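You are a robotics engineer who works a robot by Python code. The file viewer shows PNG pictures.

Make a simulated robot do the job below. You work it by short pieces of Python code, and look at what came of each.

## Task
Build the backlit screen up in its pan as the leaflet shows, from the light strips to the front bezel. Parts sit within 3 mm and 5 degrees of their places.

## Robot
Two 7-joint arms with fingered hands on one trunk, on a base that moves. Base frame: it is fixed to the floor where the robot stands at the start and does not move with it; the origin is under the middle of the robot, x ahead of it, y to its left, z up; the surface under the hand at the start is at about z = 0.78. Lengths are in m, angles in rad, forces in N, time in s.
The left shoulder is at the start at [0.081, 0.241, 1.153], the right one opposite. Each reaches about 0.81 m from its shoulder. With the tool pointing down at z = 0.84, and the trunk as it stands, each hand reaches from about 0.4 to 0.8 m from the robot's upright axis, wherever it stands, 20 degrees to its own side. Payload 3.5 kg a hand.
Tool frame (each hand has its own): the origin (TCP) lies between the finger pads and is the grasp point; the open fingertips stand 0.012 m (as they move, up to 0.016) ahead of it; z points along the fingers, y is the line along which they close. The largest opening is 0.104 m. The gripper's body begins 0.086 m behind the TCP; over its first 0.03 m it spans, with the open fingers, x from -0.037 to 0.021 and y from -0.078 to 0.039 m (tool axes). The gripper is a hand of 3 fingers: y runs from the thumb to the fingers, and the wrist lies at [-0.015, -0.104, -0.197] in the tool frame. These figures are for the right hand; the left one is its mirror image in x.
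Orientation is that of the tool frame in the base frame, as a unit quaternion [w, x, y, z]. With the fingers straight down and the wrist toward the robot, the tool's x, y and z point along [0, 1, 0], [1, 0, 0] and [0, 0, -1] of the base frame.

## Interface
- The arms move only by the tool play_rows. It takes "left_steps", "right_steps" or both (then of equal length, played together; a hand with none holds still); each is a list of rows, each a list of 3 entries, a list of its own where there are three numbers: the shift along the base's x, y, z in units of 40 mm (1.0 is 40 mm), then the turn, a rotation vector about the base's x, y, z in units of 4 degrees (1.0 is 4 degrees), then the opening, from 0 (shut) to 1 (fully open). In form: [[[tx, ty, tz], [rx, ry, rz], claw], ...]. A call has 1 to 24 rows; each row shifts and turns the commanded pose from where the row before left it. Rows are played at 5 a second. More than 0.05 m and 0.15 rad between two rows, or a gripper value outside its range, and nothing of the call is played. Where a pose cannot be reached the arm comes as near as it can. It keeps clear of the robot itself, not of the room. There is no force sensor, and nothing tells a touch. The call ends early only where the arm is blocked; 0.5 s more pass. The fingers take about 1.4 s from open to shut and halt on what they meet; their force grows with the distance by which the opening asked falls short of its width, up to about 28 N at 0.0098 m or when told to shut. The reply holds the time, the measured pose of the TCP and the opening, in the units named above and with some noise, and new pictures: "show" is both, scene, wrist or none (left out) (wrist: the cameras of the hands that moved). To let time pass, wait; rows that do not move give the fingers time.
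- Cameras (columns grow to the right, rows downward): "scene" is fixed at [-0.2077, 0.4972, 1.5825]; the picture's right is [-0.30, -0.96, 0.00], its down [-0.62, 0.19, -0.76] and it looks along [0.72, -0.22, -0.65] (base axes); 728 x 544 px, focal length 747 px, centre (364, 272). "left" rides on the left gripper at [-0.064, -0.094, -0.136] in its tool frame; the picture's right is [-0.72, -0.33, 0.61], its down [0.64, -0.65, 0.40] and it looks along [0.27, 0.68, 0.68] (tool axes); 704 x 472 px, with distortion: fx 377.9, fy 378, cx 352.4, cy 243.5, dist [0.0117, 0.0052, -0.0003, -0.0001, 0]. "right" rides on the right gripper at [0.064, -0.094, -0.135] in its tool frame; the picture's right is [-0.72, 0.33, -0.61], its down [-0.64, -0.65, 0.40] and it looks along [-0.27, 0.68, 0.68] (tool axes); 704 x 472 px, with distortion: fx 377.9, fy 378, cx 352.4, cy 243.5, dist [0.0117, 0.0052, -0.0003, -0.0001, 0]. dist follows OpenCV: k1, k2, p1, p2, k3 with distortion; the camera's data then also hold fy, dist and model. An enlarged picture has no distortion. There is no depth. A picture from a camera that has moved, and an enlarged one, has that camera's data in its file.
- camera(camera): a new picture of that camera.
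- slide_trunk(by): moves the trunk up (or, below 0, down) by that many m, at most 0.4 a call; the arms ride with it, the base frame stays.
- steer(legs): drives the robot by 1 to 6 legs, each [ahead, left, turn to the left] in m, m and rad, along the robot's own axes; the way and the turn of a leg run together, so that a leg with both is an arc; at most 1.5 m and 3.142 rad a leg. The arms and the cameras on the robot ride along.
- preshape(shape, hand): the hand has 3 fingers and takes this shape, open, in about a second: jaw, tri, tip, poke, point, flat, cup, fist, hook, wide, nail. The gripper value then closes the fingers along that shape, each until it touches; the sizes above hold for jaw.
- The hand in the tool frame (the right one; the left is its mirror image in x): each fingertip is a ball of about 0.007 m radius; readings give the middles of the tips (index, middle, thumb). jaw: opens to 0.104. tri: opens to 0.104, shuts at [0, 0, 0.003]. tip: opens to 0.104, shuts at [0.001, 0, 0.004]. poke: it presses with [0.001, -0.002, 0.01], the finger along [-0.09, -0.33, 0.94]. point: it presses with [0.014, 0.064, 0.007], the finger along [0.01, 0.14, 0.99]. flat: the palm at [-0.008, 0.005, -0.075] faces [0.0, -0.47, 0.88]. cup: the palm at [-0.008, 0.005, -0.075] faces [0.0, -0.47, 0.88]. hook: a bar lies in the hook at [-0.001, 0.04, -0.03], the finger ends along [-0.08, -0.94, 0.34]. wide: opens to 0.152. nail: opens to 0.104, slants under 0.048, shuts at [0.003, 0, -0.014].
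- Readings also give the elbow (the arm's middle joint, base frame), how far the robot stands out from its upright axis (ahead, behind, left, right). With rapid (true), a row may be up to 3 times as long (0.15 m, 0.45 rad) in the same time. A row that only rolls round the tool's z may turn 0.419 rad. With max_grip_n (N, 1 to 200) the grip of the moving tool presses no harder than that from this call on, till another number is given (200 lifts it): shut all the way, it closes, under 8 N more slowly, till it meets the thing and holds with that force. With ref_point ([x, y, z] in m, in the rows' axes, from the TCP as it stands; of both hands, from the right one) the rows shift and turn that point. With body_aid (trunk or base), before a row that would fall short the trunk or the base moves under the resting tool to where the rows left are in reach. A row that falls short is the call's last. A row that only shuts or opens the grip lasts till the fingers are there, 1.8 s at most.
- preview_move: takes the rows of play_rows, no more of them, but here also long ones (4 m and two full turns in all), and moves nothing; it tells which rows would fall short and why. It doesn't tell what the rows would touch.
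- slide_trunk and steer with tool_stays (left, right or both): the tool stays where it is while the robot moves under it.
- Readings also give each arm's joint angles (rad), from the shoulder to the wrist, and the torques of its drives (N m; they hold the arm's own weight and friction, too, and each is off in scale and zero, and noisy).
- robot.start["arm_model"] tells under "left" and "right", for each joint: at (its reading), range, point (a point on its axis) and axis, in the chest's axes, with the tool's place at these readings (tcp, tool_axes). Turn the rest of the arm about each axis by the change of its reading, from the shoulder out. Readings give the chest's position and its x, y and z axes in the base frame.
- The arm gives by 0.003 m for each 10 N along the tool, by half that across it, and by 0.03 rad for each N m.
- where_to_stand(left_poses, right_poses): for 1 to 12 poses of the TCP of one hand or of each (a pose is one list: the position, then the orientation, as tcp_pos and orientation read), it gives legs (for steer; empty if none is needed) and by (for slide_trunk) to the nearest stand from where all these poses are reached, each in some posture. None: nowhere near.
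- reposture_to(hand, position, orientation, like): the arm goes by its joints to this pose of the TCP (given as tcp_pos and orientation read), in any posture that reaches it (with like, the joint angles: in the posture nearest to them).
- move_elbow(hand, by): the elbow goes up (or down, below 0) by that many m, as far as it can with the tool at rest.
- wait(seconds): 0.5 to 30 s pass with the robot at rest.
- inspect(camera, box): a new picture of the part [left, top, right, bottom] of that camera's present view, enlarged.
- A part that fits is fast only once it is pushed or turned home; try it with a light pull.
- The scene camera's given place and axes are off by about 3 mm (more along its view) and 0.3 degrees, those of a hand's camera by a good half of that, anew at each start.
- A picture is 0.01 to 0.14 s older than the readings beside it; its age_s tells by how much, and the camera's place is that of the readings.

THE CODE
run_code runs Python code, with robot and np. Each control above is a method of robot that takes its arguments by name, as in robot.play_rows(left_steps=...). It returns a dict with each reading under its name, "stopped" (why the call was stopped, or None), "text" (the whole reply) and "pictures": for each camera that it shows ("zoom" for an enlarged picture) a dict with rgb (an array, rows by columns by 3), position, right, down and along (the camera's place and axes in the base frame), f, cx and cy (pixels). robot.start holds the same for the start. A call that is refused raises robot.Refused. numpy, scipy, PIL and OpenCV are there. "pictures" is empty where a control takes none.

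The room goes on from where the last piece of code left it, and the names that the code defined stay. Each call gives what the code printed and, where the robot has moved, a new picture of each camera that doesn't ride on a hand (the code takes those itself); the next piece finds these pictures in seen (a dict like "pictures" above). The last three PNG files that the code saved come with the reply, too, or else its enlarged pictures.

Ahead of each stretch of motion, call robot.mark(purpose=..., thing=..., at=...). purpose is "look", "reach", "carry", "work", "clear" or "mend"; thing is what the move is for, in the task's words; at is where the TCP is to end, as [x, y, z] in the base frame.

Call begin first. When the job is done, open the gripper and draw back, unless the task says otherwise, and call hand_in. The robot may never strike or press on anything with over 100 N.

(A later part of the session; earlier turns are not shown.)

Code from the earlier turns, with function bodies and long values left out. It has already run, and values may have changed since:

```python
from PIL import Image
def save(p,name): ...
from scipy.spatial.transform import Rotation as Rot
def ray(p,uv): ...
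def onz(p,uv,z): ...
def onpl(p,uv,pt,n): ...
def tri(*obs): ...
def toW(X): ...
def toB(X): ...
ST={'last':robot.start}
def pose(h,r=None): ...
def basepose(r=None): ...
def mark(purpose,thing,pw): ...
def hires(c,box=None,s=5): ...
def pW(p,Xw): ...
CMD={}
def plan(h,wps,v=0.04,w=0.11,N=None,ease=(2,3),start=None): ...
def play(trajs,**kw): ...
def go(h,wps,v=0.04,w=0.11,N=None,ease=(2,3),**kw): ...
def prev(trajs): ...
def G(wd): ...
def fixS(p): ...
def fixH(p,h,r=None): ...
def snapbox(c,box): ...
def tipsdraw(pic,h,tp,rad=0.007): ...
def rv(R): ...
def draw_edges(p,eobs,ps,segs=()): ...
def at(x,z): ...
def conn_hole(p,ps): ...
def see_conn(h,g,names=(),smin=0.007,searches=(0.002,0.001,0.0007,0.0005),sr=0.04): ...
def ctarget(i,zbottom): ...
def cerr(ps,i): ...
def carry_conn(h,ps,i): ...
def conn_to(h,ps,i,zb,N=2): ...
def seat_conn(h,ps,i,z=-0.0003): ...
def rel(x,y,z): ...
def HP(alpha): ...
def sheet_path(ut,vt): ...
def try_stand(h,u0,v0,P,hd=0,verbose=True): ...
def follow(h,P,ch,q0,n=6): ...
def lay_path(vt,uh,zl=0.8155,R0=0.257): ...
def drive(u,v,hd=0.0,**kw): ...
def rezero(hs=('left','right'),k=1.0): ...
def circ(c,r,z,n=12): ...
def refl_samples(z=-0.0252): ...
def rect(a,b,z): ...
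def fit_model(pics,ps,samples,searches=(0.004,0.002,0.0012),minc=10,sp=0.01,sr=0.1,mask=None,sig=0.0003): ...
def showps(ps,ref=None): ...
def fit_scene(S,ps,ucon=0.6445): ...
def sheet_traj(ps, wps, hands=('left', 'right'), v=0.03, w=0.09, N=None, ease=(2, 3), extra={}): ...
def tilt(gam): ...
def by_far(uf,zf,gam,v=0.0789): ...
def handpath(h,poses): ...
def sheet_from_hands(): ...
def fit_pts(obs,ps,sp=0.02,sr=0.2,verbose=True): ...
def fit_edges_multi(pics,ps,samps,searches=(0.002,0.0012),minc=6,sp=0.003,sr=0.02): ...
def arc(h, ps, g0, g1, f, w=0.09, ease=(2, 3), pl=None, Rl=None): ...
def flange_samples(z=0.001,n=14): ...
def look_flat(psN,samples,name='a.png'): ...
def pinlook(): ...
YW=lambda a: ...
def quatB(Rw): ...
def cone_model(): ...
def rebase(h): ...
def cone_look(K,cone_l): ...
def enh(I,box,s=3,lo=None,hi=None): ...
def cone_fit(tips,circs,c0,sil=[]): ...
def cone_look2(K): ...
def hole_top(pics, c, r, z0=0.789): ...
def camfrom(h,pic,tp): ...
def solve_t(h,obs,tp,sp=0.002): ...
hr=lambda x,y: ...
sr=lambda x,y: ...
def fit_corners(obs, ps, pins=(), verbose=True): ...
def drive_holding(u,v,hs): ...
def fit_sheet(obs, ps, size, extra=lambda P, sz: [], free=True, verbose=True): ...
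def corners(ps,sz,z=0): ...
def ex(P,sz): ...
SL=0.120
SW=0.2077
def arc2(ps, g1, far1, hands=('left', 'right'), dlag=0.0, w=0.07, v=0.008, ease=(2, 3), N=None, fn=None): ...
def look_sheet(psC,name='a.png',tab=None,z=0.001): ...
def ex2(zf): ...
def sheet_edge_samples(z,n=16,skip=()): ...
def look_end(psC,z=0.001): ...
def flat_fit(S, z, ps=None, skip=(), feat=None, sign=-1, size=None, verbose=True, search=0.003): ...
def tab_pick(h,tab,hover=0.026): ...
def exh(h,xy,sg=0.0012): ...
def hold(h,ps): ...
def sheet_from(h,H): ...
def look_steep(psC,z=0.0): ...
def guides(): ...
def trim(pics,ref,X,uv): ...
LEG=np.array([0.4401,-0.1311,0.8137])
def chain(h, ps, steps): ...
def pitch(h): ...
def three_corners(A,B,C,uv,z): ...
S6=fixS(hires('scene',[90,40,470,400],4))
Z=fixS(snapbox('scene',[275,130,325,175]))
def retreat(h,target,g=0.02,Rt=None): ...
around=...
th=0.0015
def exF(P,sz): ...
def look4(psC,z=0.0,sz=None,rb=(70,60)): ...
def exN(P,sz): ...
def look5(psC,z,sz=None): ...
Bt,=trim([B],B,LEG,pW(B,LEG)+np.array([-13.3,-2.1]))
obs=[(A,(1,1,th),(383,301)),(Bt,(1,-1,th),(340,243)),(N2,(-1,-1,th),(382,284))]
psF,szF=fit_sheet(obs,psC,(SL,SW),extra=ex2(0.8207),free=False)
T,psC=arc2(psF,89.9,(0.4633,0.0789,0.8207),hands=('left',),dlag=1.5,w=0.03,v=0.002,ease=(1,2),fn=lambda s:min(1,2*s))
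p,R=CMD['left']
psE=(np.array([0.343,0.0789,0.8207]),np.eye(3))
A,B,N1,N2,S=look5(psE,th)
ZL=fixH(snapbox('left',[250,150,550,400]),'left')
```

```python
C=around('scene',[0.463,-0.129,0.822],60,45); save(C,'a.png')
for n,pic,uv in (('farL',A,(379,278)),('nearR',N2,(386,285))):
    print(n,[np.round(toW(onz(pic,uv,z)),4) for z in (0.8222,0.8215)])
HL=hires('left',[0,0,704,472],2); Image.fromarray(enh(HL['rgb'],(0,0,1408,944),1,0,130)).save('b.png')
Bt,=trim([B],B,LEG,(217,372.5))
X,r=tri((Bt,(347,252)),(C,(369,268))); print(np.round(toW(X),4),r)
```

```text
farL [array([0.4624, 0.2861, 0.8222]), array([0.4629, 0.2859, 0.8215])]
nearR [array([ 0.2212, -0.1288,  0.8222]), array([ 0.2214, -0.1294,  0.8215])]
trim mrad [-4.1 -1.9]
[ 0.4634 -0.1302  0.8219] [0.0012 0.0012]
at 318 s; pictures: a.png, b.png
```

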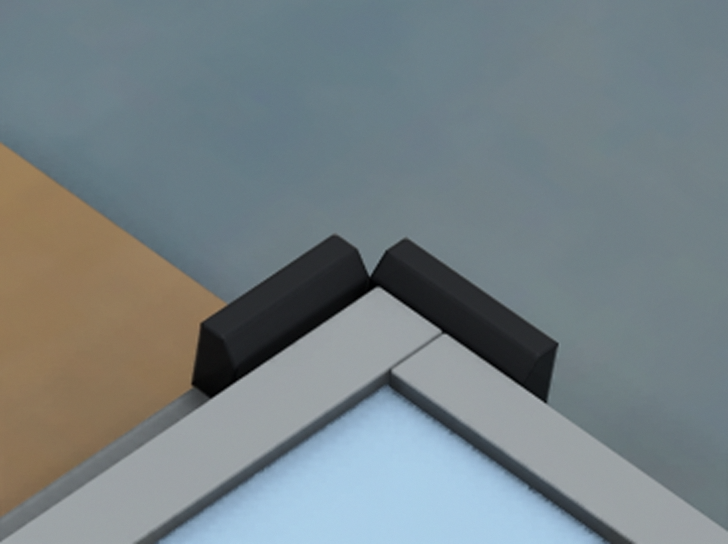

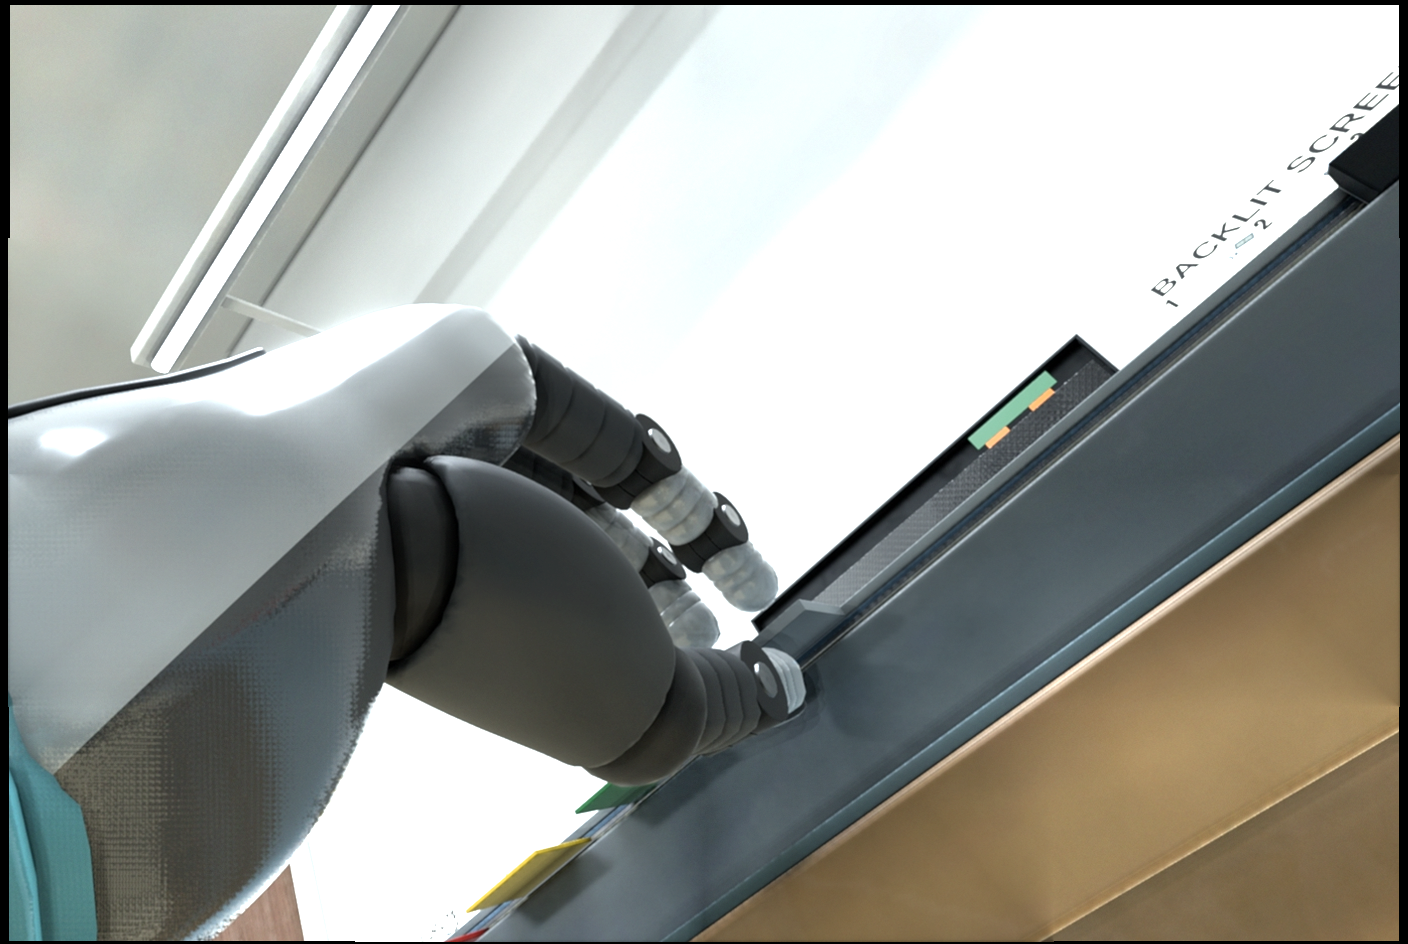

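```python
FH=fixS(snapbox('scene',[560,470,660,544])); FL=fixH(snapbox('left',[230,170,430,400]),'left'); FTP=pose('left'); FT=ST['last']['left_fingertips']
b=basepose(); tgt=np.array([0.722,0.0785,1.072])-[0.045-b[0],0.0-b[1],0]
mark('clear','middle frame',tgt)
p,R=CMD['left']
tr=plan('left',[(p+[-0.028,0,0.004],R,G(0.016),0.012),(np.array([0.178,0.05,0.90]),HP(62),G(0.017),0.04),(tgt,HP(45),G(0.017))],v=0.04,w=0.12)
o=prev({'left':tr}); print(len(tr))
if 'every row' in o['text']:
    play({'left':tr})
    SF=fixS(hires('scene',[230,280,700,544],3)); save(SF,'c.png')
    SP=fixS(hires('scene',[80,60,420,380],5))
    mark('reach','LCD panel',[0.722,0.0785,1.072])
    drive(0.045,0.0,0.0); rezero()
    PL=fixH(hires('left',[0,0,704,472],2),'left'); save(PL,'a.png'); save(FH,'b.png')
```

```text
every row is in reach
left fingertips at the last pose, as now bent (base frame): [[0.329, 0.219, 1.08], [0.323, 0.237, 1.08], [0.311, 0.218, 1.063]]
12
left t=320.6 pos [0.3756 0.0795 1.0768] err mm [-5.   0.4  4.8] deg [ 0.04 -0.36  0.13] w 0.0176 q [ 1.37  0.42 -1.13  1.81 -0.06 -1.33  1.19]
base [ 0.0502  0.001  -0.0015] t 323.3
left [0.7219 0.0785 1.0749] meas-cmd mm [-5.3 -1.   2.9] [ 0.01 -0.51  0.11]
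right [ 0.6167 -0.3207  1.0206] meas-cmd mm [-1.5 -2.7  0. ] [ 0.06 -0.1   0.24]
at 323 s; pictures: scene, c.png, a.png, b.png
```

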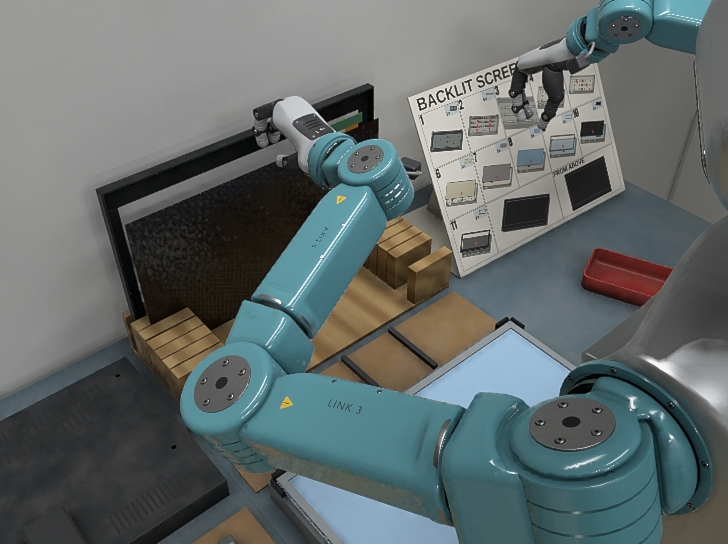

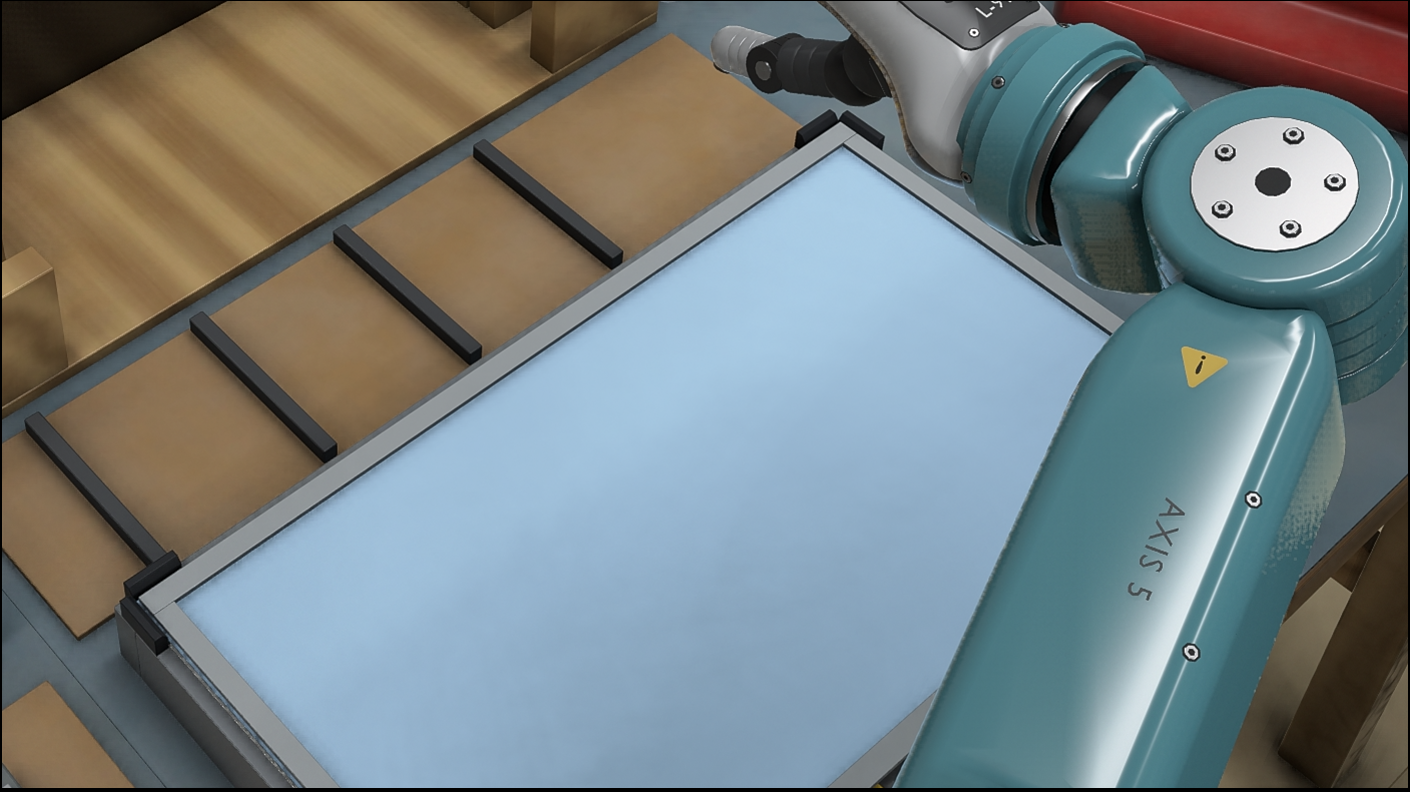

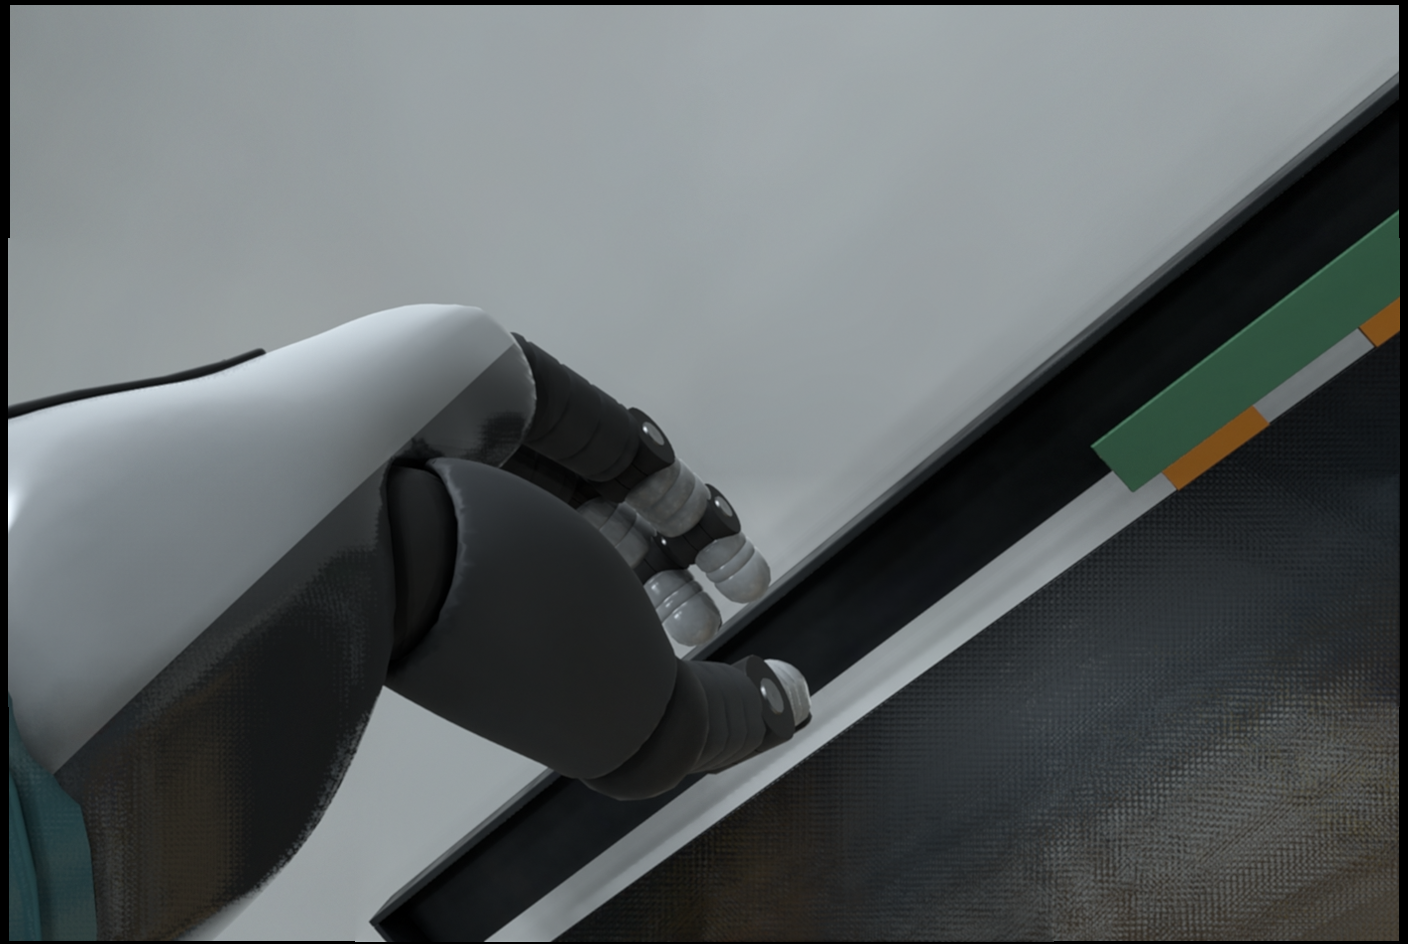

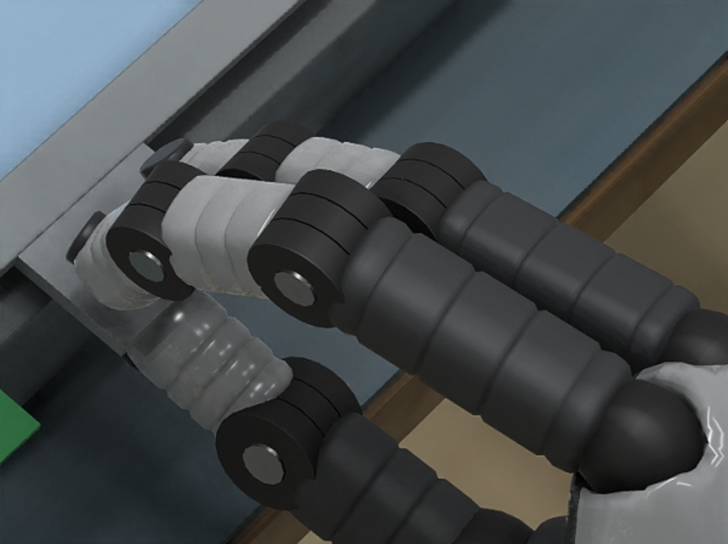

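```python
SH=fixS(snapbox('scene',[235,95,335,170])); save(SH,'a.png')
Z1=fixH(snapbox('left',[500,130,650,260]),'left'); Z2=fixH(snapbox('left',[165,410,255,470]),'left')
Image.fromarray(np.hstack([Z1['rgb'],enh(Z2['rgb'],(0,0,704,Z1['rgb'].shape[0]),1,0,160)])).save('b.png')
S1=fixS(snapbox('scene',[85,175,145,220]))
Image.fromarray(np.hstack([enh(S1['rgb'],(0,0,728,544),1,0,160),enh(SP['rgb'],(1130,220,1312,356),4,0,180)])).save('c.png')
print(ST['last']['left_fingertips'])
```

```text
[[-0.006, 0.015, 0.0028], [0.0109, 0.0151, 0.0036], [-0.0003, -0.0154, 0.0033]]
at 323 s; pictures: a.png, b.png, c.png
```

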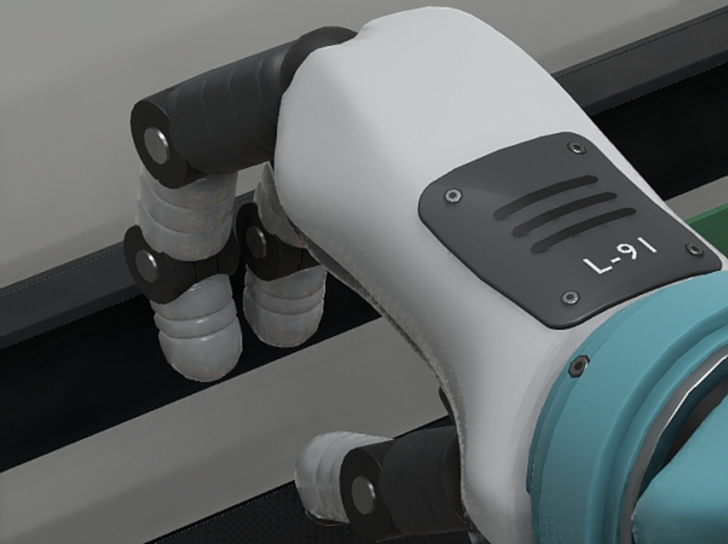

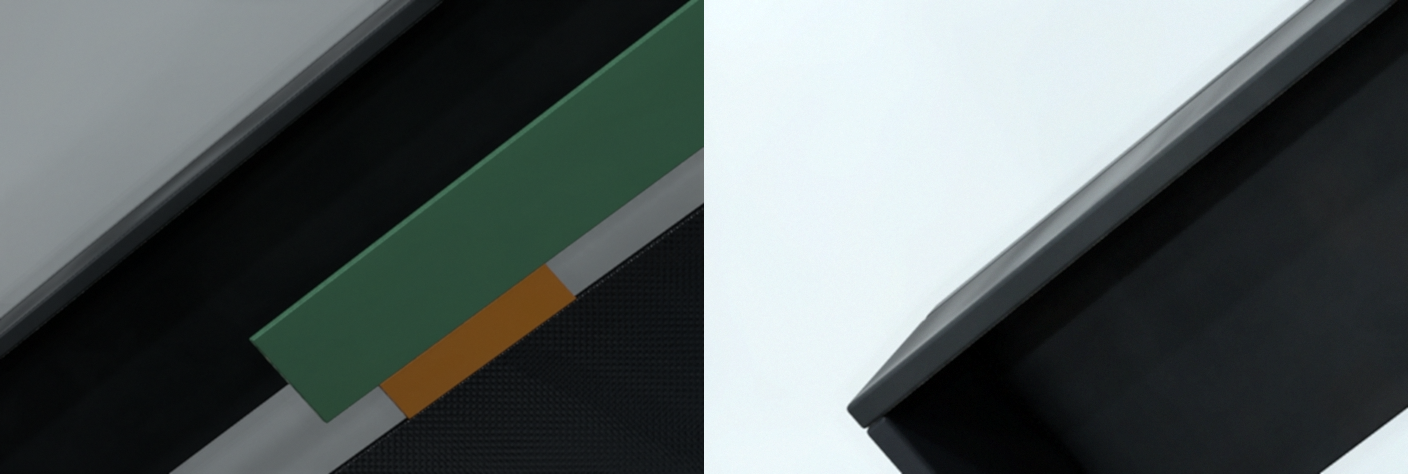

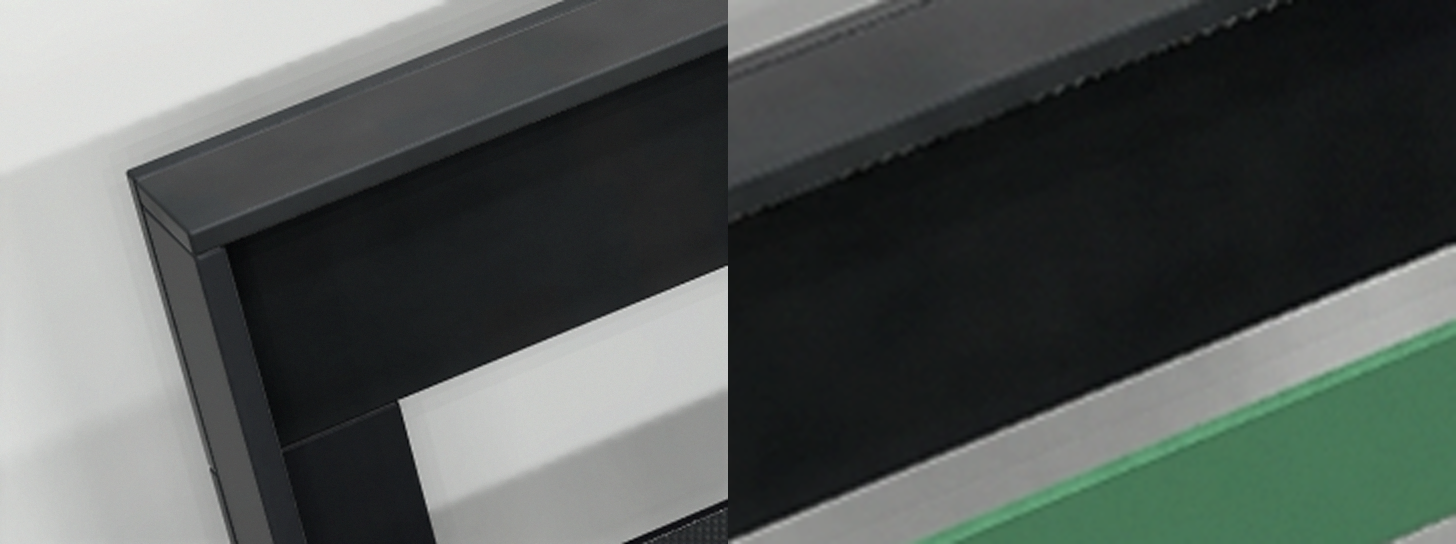

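```python
for n,(p1,a),(p2,b) in (('pcbTL back',(Z1,(249,338)),(Z,(519,27))),('pcbBL front',(Z1,(329,423)),(Z,(531,141))),('flex BL (panel top front)',(Z1,(409,419)),(Z,(588,164))),
                        ('bez front top L',(Z2,(143,407)),(S1,(191,236))),('bez front under L',(Z2,(160,427)),(S1,(195,253))),('bez back top L',(Z2,(226,315)),(S1,(127,173)))):
    X,r=tri((p1,a),(p2,b)); print(n,np.round(toW(X),4),np.round(r*1e3,2))
# edges as lines: intersect the two cameras' planes at a given v
def line_at(v,*obs):
    A=[];b=[]
    for p,a,c in obs:
        o,d1=ray(p,a); _,d2=ray(p,c); n=toW(np.cross(d1,d2)); n/=np.linalg.norm(n); o=toW(o); A.append([n[0],n[2]]); b.append(n@o-n[1]*v)
    return np.linalg.lstsq(np.array(A),np.array(b),rcond=None)[0]
print('panel top back edge @0.079',line_at(0.079,(PL,(552,941),(1175,489)),(S6,(139,739),(785,467))))
tp=pose('left')
def tool(X): return tp[1].T@(toW(X)-tp[0])
for n,uv,x in (('mid DIP',(148,266),0.011+0.0075),('mid PIP',(155,146),0.011+0.0085),('mid tip',(203,345),0.011),('idx tip',(282,310),-0.006),('thumb tip',(325,478),0.0),('idx DIP',(256,244),-0.006+0.0075)):
    for dx in (0,0.003):
        X=onpl(SH,uv,toB(tp[0]+tp[1][:,0]*(x+dx)),toB(tp[1][:,0])); print(n,dx,'tool mm',np.round(tool(X)*1e3,1),'rel W',np.round((toW(X)-tp[0])*1e3,1))
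Image.fromarray(tipsdraw(SH,'left',tp)).save('a.png')
```

```text
pcbTL back [ 0.7602 -0.0086  1.0484] [0.23 0.23]
pcbBL front [ 0.7597 -0.009   1.0331] [0.05 0.05]
flex BL (panel top front) [ 0.7588 -0.0165  1.0275] [0.09 0.09]
bez front top L [0.7842 0.2965 1.0661] [0.39 0.39]
bez front under L [0.7843 0.2966 1.0637] [0.16 0.16]
bez back top L [0.7979 0.2969 1.0662] [0.02 0.02]
panel top back edge @0.079 [0.7595 1.0278]
mid DIP 0 tool mm [18.5 28.7 -2.5] rel W [18.3 18.5 22.3]
mid DIP 0.003 tool mm [21.5 27.6 -8.4] rel W [13.3 21.5 25.6]
mid PIP 0 tool mm [ 19.5  42.6 -27.8] rel W [10.  19.5 49.8]
mid PIP 0.003 tool mm [ 22.5  41.3 -33.5] rel W [ 5.  22.5 52.9]
mid tip 0 tool mm [11.  13.9  7.2] rel W [14.8 11.   4.9]
mid tip 0.003 tool mm [14.  12.9  1.3] rel W [ 9.9 14.   8.2]
idx tip 0 tool mm [-6.  14.2  6.1] rel W [14.3 -6.   5.9]
idx tip 0.003 tool mm [-3.  13.2  0.5] rel W [ 9.6 -3.   9.1]
thumb tip 0 tool mm [ -0.  -16.2   9.7] rel W [ -4.4  -0.  -18.3]
thumb tip 0.003 tool mm [  3. -17.   4.] rel W [ -9.    3.  -14.9]
idx DIP 0 tool mm [  1.5  23.8 -10.6] rel W [ 9.1  1.5 24.4]
idx DIP 0.003 tool mm [  4.5  22.7 -16.2] rel W [ 4.3  4.5 27.6]
at 323 s; pictures: a.png
```

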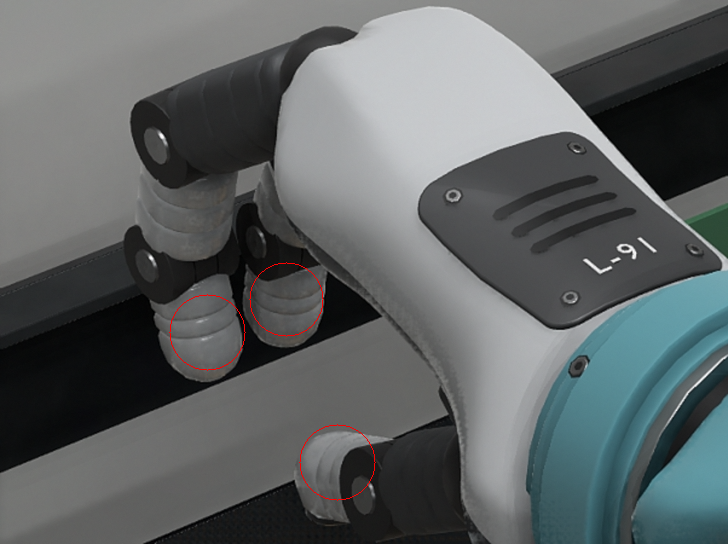

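```python
for n,uv in (('panel TL',(139,739)),('panel TR',(1153,312))): print(n,np.round(toW(onpl(S6,uv,toB([0.7595,0,0]),toB([1,0,0]))),4))
vP=0.0772
gp=np.array([0.757,vP,1.0202]); mark('reach','LCD panel',gp)
go('left',[(np.array([0.751,vP,1.047]),HP(40),G(0.016),0.012),(np.array([0.757,vP,1.034]),HP(40),G(0.016))],v=0.02,ease=(2,2))
tp=pose('left'); SH=fixS(snapbox('scene',[230,110,330,185])); ZL=fixH(snapbox('left',[280,200,480,400]),'left')
Image.fromarray(tipsdraw(SH,'left',tp)).save('a.png'); Image.fromarray(tipsdraw(ZL,'left',tp)).save('b.png')
Z1=fixH(snapbox('left',[480,60,640,200]),'left'); save(Z1,'c.png')
```

```text
panel TL [0.7595 0.2856 1.0285]
panel TR [ 0.7595 -0.131   1.0272]
left t=324.9 pos [0.7545 0.0777 1.0345] err mm [-2.5  0.5  0.5] deg [ 0.14 -0.25  0.29] w 0.0176 q [ 1.35  0.36 -1.13  1.61 -0.01 -1.22  1.17]
at 325 s; pictures: scene, a.png, b.png, c.png
```

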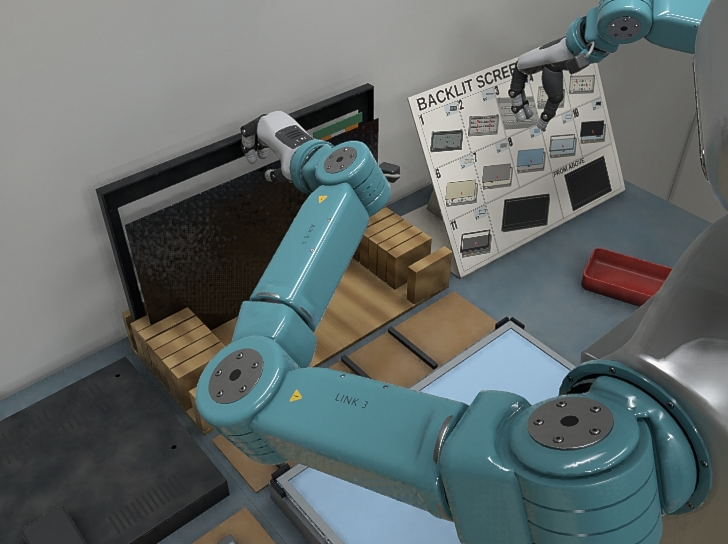

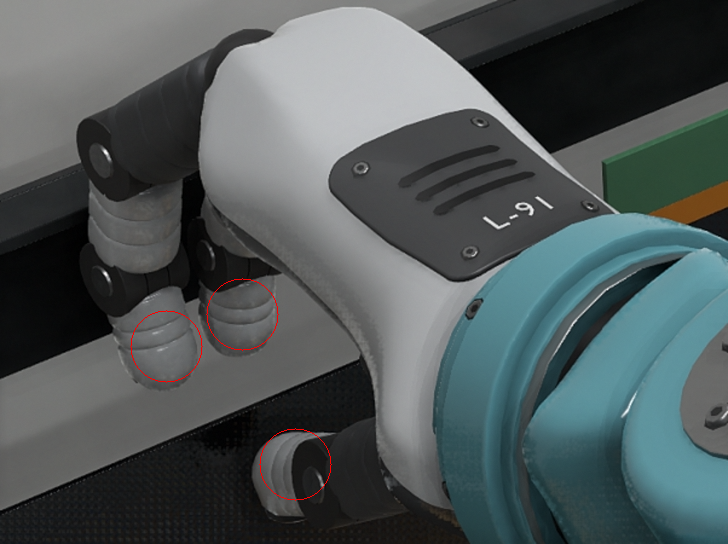

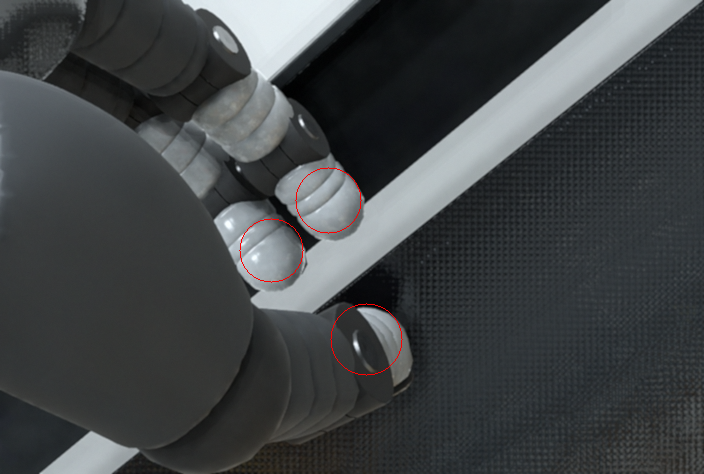

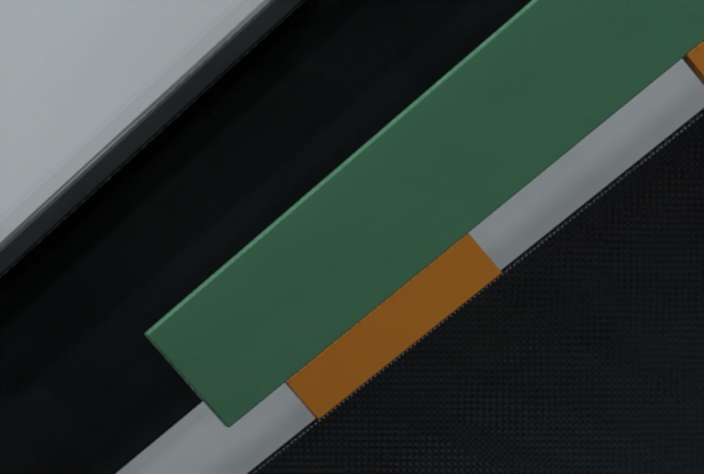

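```python
for n,(p1,a),(p2,b) in (('pcbTL back',(Z1,(145,333)),(Z,(519,27))),('flex BL',(Z1,(319,420)),(Z,(588,164)))):
    X,r=tri((p1,a),(p2,b)); print(n,np.round(toW(X),4),np.round(r*1e3,2))
go('left',[(np.array([0.7587,vP,1.029]),HP(40),G(0.016),0.004),(np.array([0.7587,vP,1.0203]),HP(40),G(0.016))],v=0.008,ease=(1,1))
tp=pose('left'); ZL0=fixH(snapbox('left',[280,200,480,400]),'left'); SH0=fixS(snapbox('scene',[230,115,330,190]))
play({'left':[(CMD['left'][0],CMD['left'][1],0.0)]},max_grip_n=200); print(ST['last']['left_fingertips'])
tp=pose('left'); SH=fixS(snapbox('scene',[230,115,330,190])); ZL=fixH(snapbox('left',[280,200,480,400]),'left')
Image.fromarray(np.hstack([SH0['rgb'],SH['rgb']])).save('a.png'); Image.fromarray(np.hstack([ZL0['rgb'],ZL['rgb']])).save('b.png')
S1b=fixS(snapbox('scene',[85,175,165,235])); save(S1b,'c.png')
print('bezel corner was',pW(S1b,[0.7842,0.2965,1.0661]),'panel corner was',pW(S1b,[0.7595,0.2856,1.0285]))
```

```text
pcbTL back [ 0.7589 -0.0077  1.0494] [0.28 0.28]
flex BL [ 0.7578 -0.0158  1.0282] [0.07 0.07]
left t=325.9 pos [0.7588 0.0775 1.0198] err mm [ 0.1  0.3 -0.5] deg [ 0.14 -0.25  0.29] w 0.0176 q [ 1.32  0.36 -1.14  1.59 -0.04 -1.19  1.18]
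left t=328.0 pos [0.7571 0.0783 1.0205] err mm [-1.6  1.1  0.2] deg [-0.05  0.19  0.08] w 0.0006 q [ 1.33  0.36 -1.14  1.6  -0.02 -1.19  1.18]
[[-0.0029, 0.0065, 0.003], [0.0128, 0.0057, 0.0038], [0.0016, -0.0064, 0.0023]]
bezel corner was [143.2135 173.819 ] panel corner was [361.4214 450.8973]
at 328 s; pictures: scene, a.png, b.png, c.png
```

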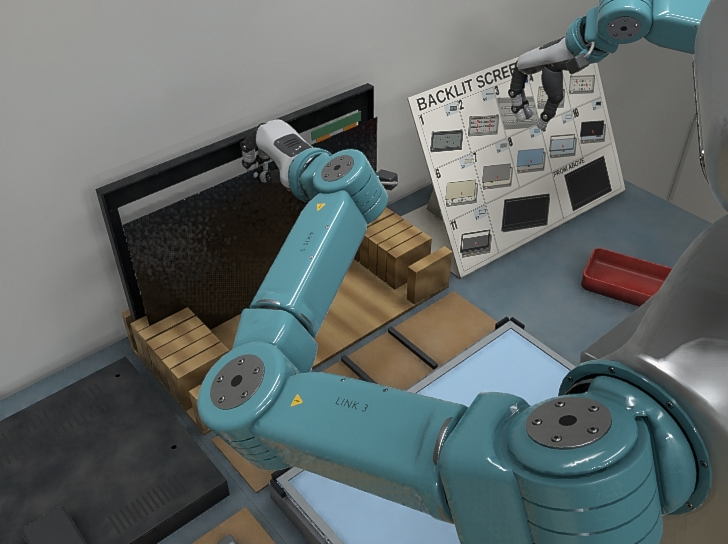

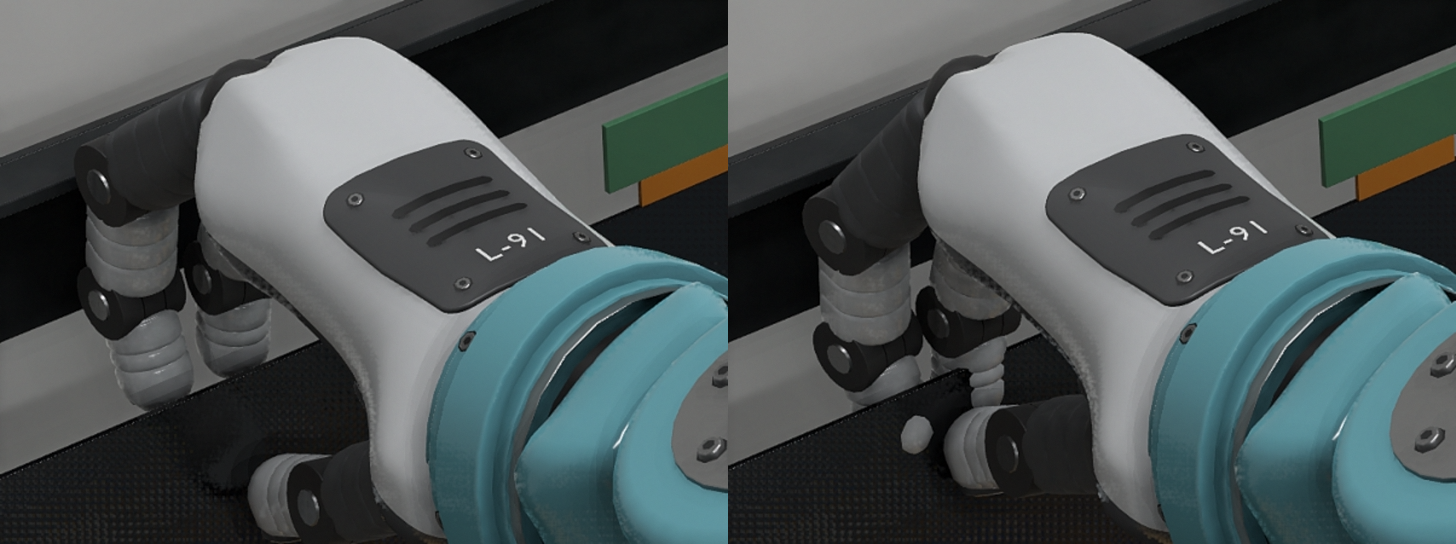

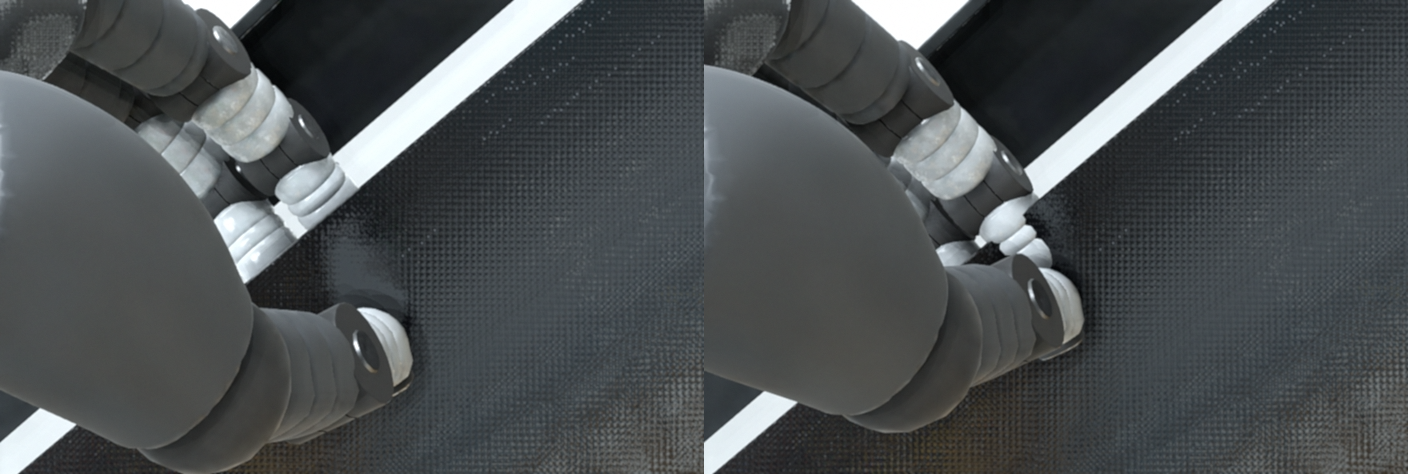

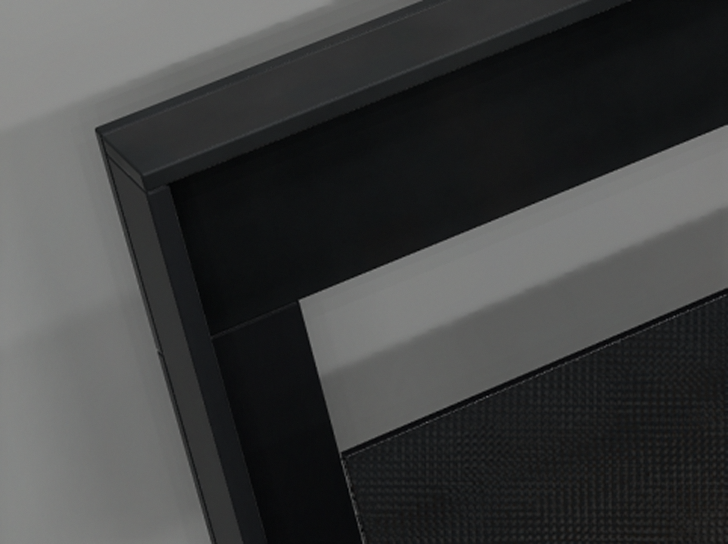

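```python
z0=CMD['left'][0][2]
mark('carry','LCD panel',[0.24,0.079,0.87])
go('left',[(np.array([0.757,vP,z0+0.026]),HP(38),0.0,0.01),(np.array([0.752,vP,z0+0.042]),HP(24),0.0,0.008),(np.array([0.748,vP,z0+0.053]),HP(10),0.0)],v=0.012,w=0.09,ease=(2,2))
print(ST['last']['left_fingertips'])
tp=pose('left'); SH=fixS(snapbox('scene',[220,80,320,155])); ZL=fixH(snapbox('left',[280,200,480,400]),'left')
Image.fromarray(np.hstack([SH['rgb'][:474],ZL['rgb']])).save('a.png')
S6c=fixS(hires('scene',[90,40,470,400],4)); psP0=(np.array([0.753,0.080,1.0277+0.053-SL]),tilt(0))
Image.fromarray(enh(draw_edges(S6c,[],psP0,rect(SL,SW,0)),(0,0,1520,1440),1,0,200)).save('b.png')
```

```text
left t=330.3 pos [0.7516 0.0824 1.067 ] err mm [ 3.6  5.2 -6.3] deg [0.01 0.39 0.2 ] w 0.0002 q [ 1.62  0.2  -0.98  1.2   0.62 -1.47  0.77]
[[-0.0027, 0.0064, 0.0026], [0.014, 0.0064, 0.0044], [0.0024, -0.0042, 0.0015]]
at 330 s; pictures: scene, a.png, b.png
```

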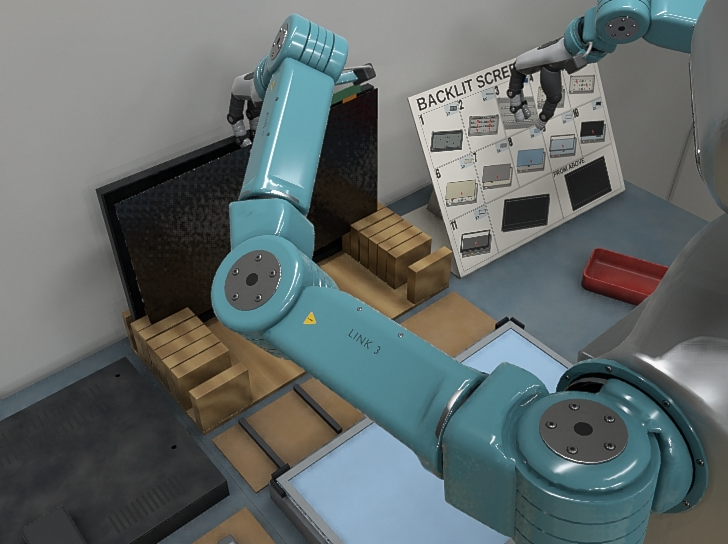

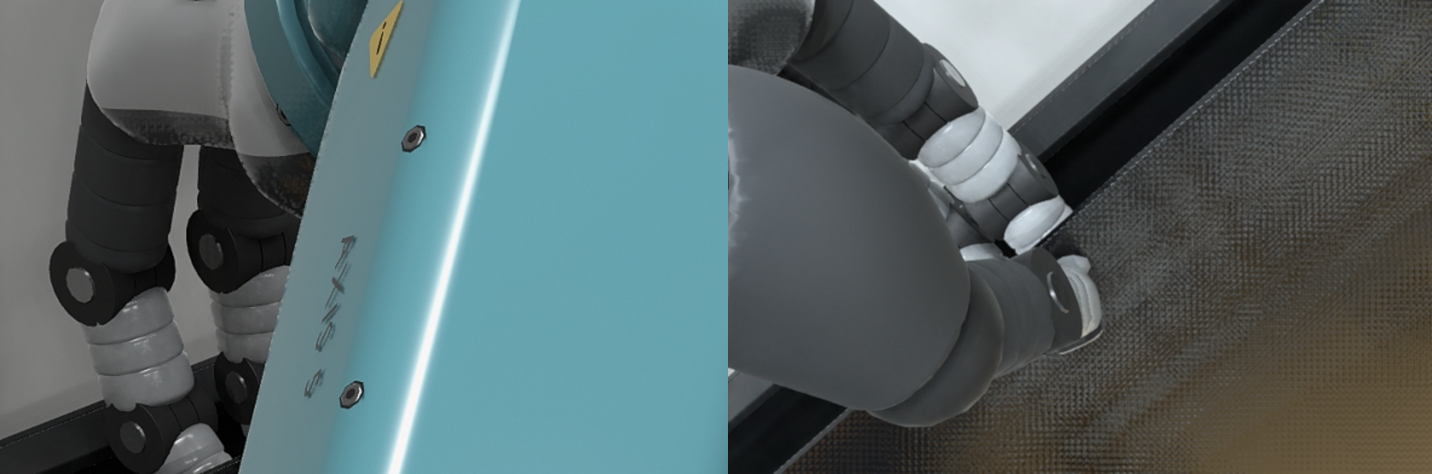

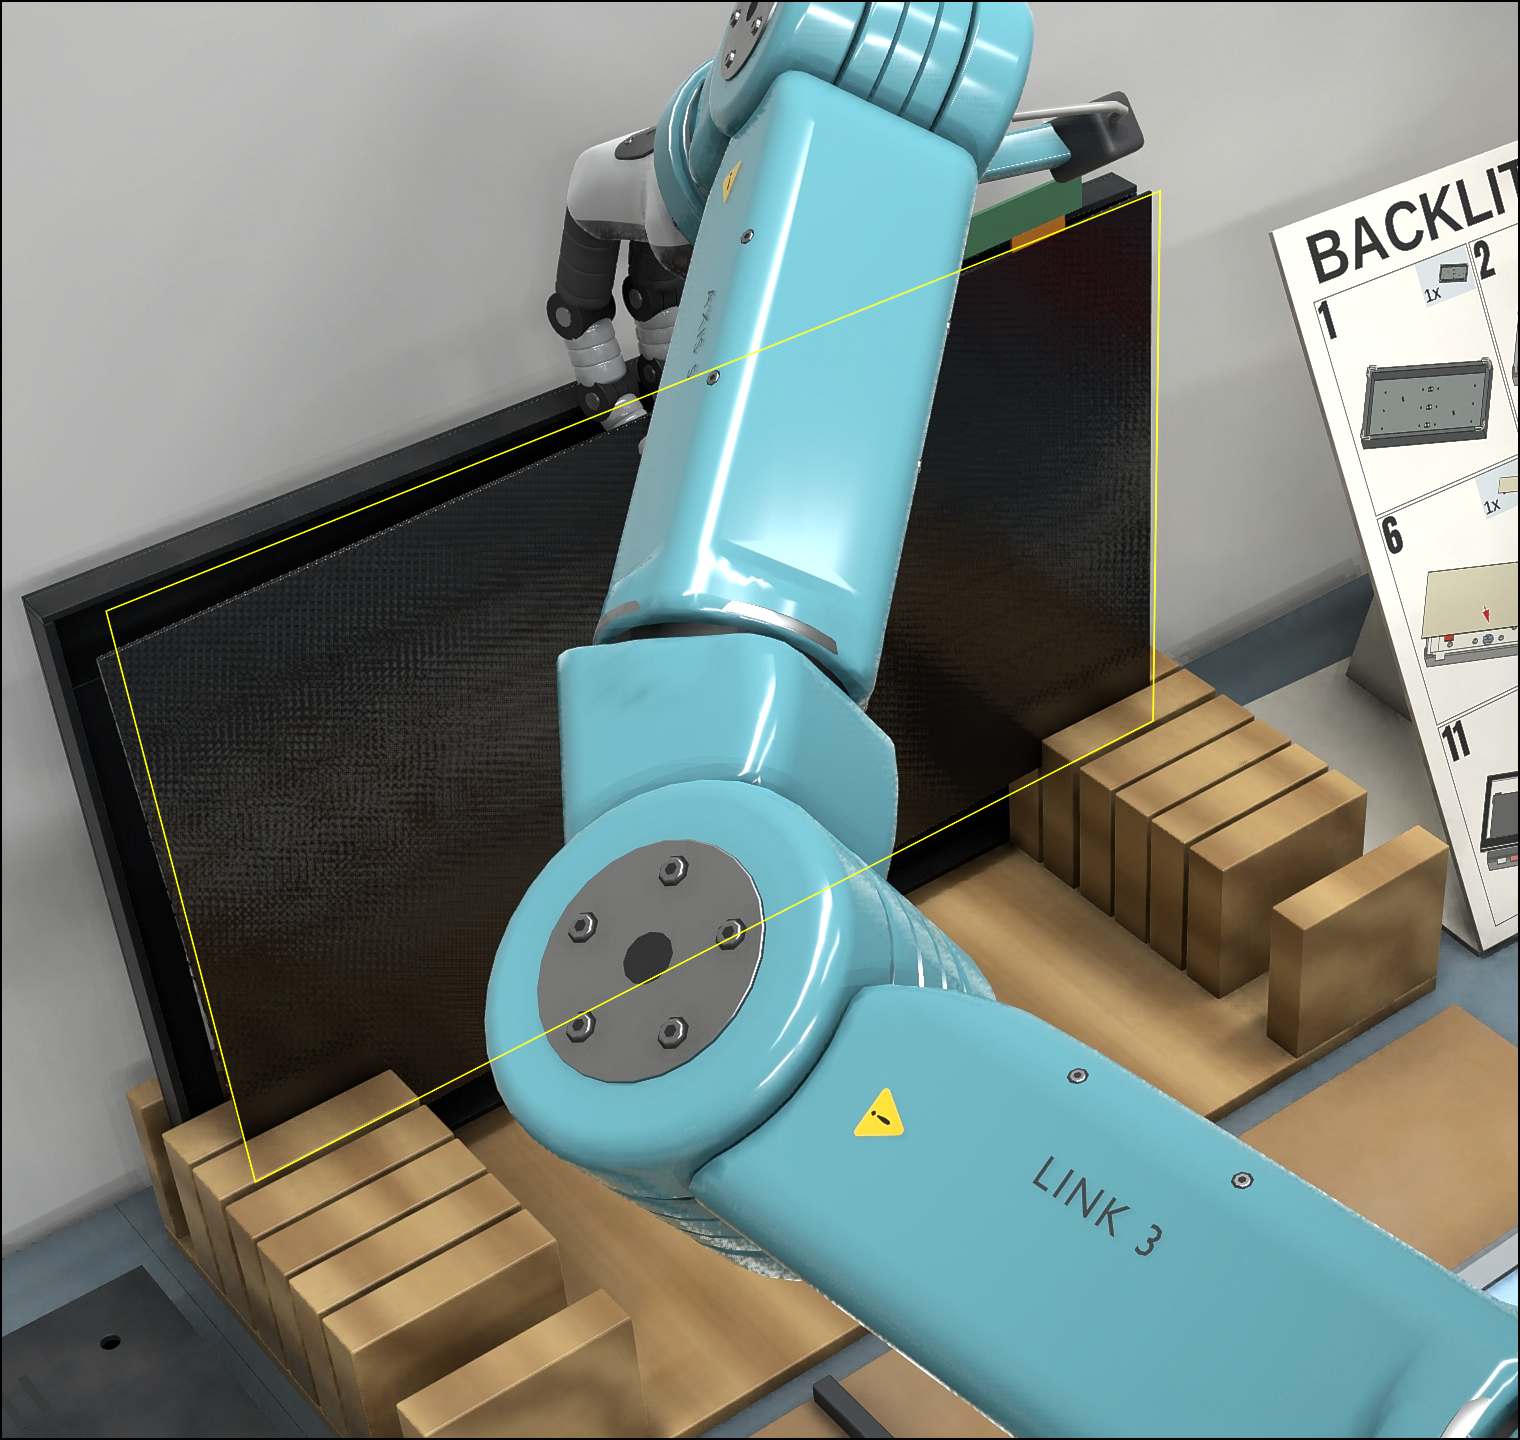

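```python
for u in (0.752,0.755):
    a=toW(onpl(S6c,(97,658),toB([u,0,0]),toB([1,0,0]))); b=toW(onpl(S6c,(1151,190),toB([u,0,0]),toB([1,0,0]))); print(u,np.round(a,4),np.round(b,4),np.linalg.norm(a-b),np.degrees(np.arctan2(b[2]-a[2],a[1]-b[1])))
ZLe=fixH(hires('left',[200,60,704,472],2),'left'); save(ZLe,'a.png')
print('edge at TCP v',line_at(0.0824,(ZL,(50,474),(590,0)),(S6c,(97,658),(1151,190))), pose('left')[0])
print(ST['last']['left_joint torques'] if 'left_joint torques' in ST['last'] else [k for k in ST['last'] if 'torq' in k])
PR=fixH(hires('right',[0,0,320,260],3),'right'); Image.fromarray(enh(PR['rgb'],(0,0,960,780),1,0,180)).save('b.png')
```

```text
0.752 [0.752  0.2942 1.067 ] [ 0.752  -0.1226  1.0829] 0.417103637306203 2.179137805502833
0.755 [0.755  0.2932 1.065 ] [ 0.755  -0.1253  1.0809] 0.41877197792289017 2.1791378055028674
edge at TCP v [0.7478 1.078 ] [0.7516 0.0824 1.067 ]
[24.32, -5.22, 8.6, 6.87, 0.52, 1.79, 0.3]
at 330 s; pictures: a.png, b.png
```

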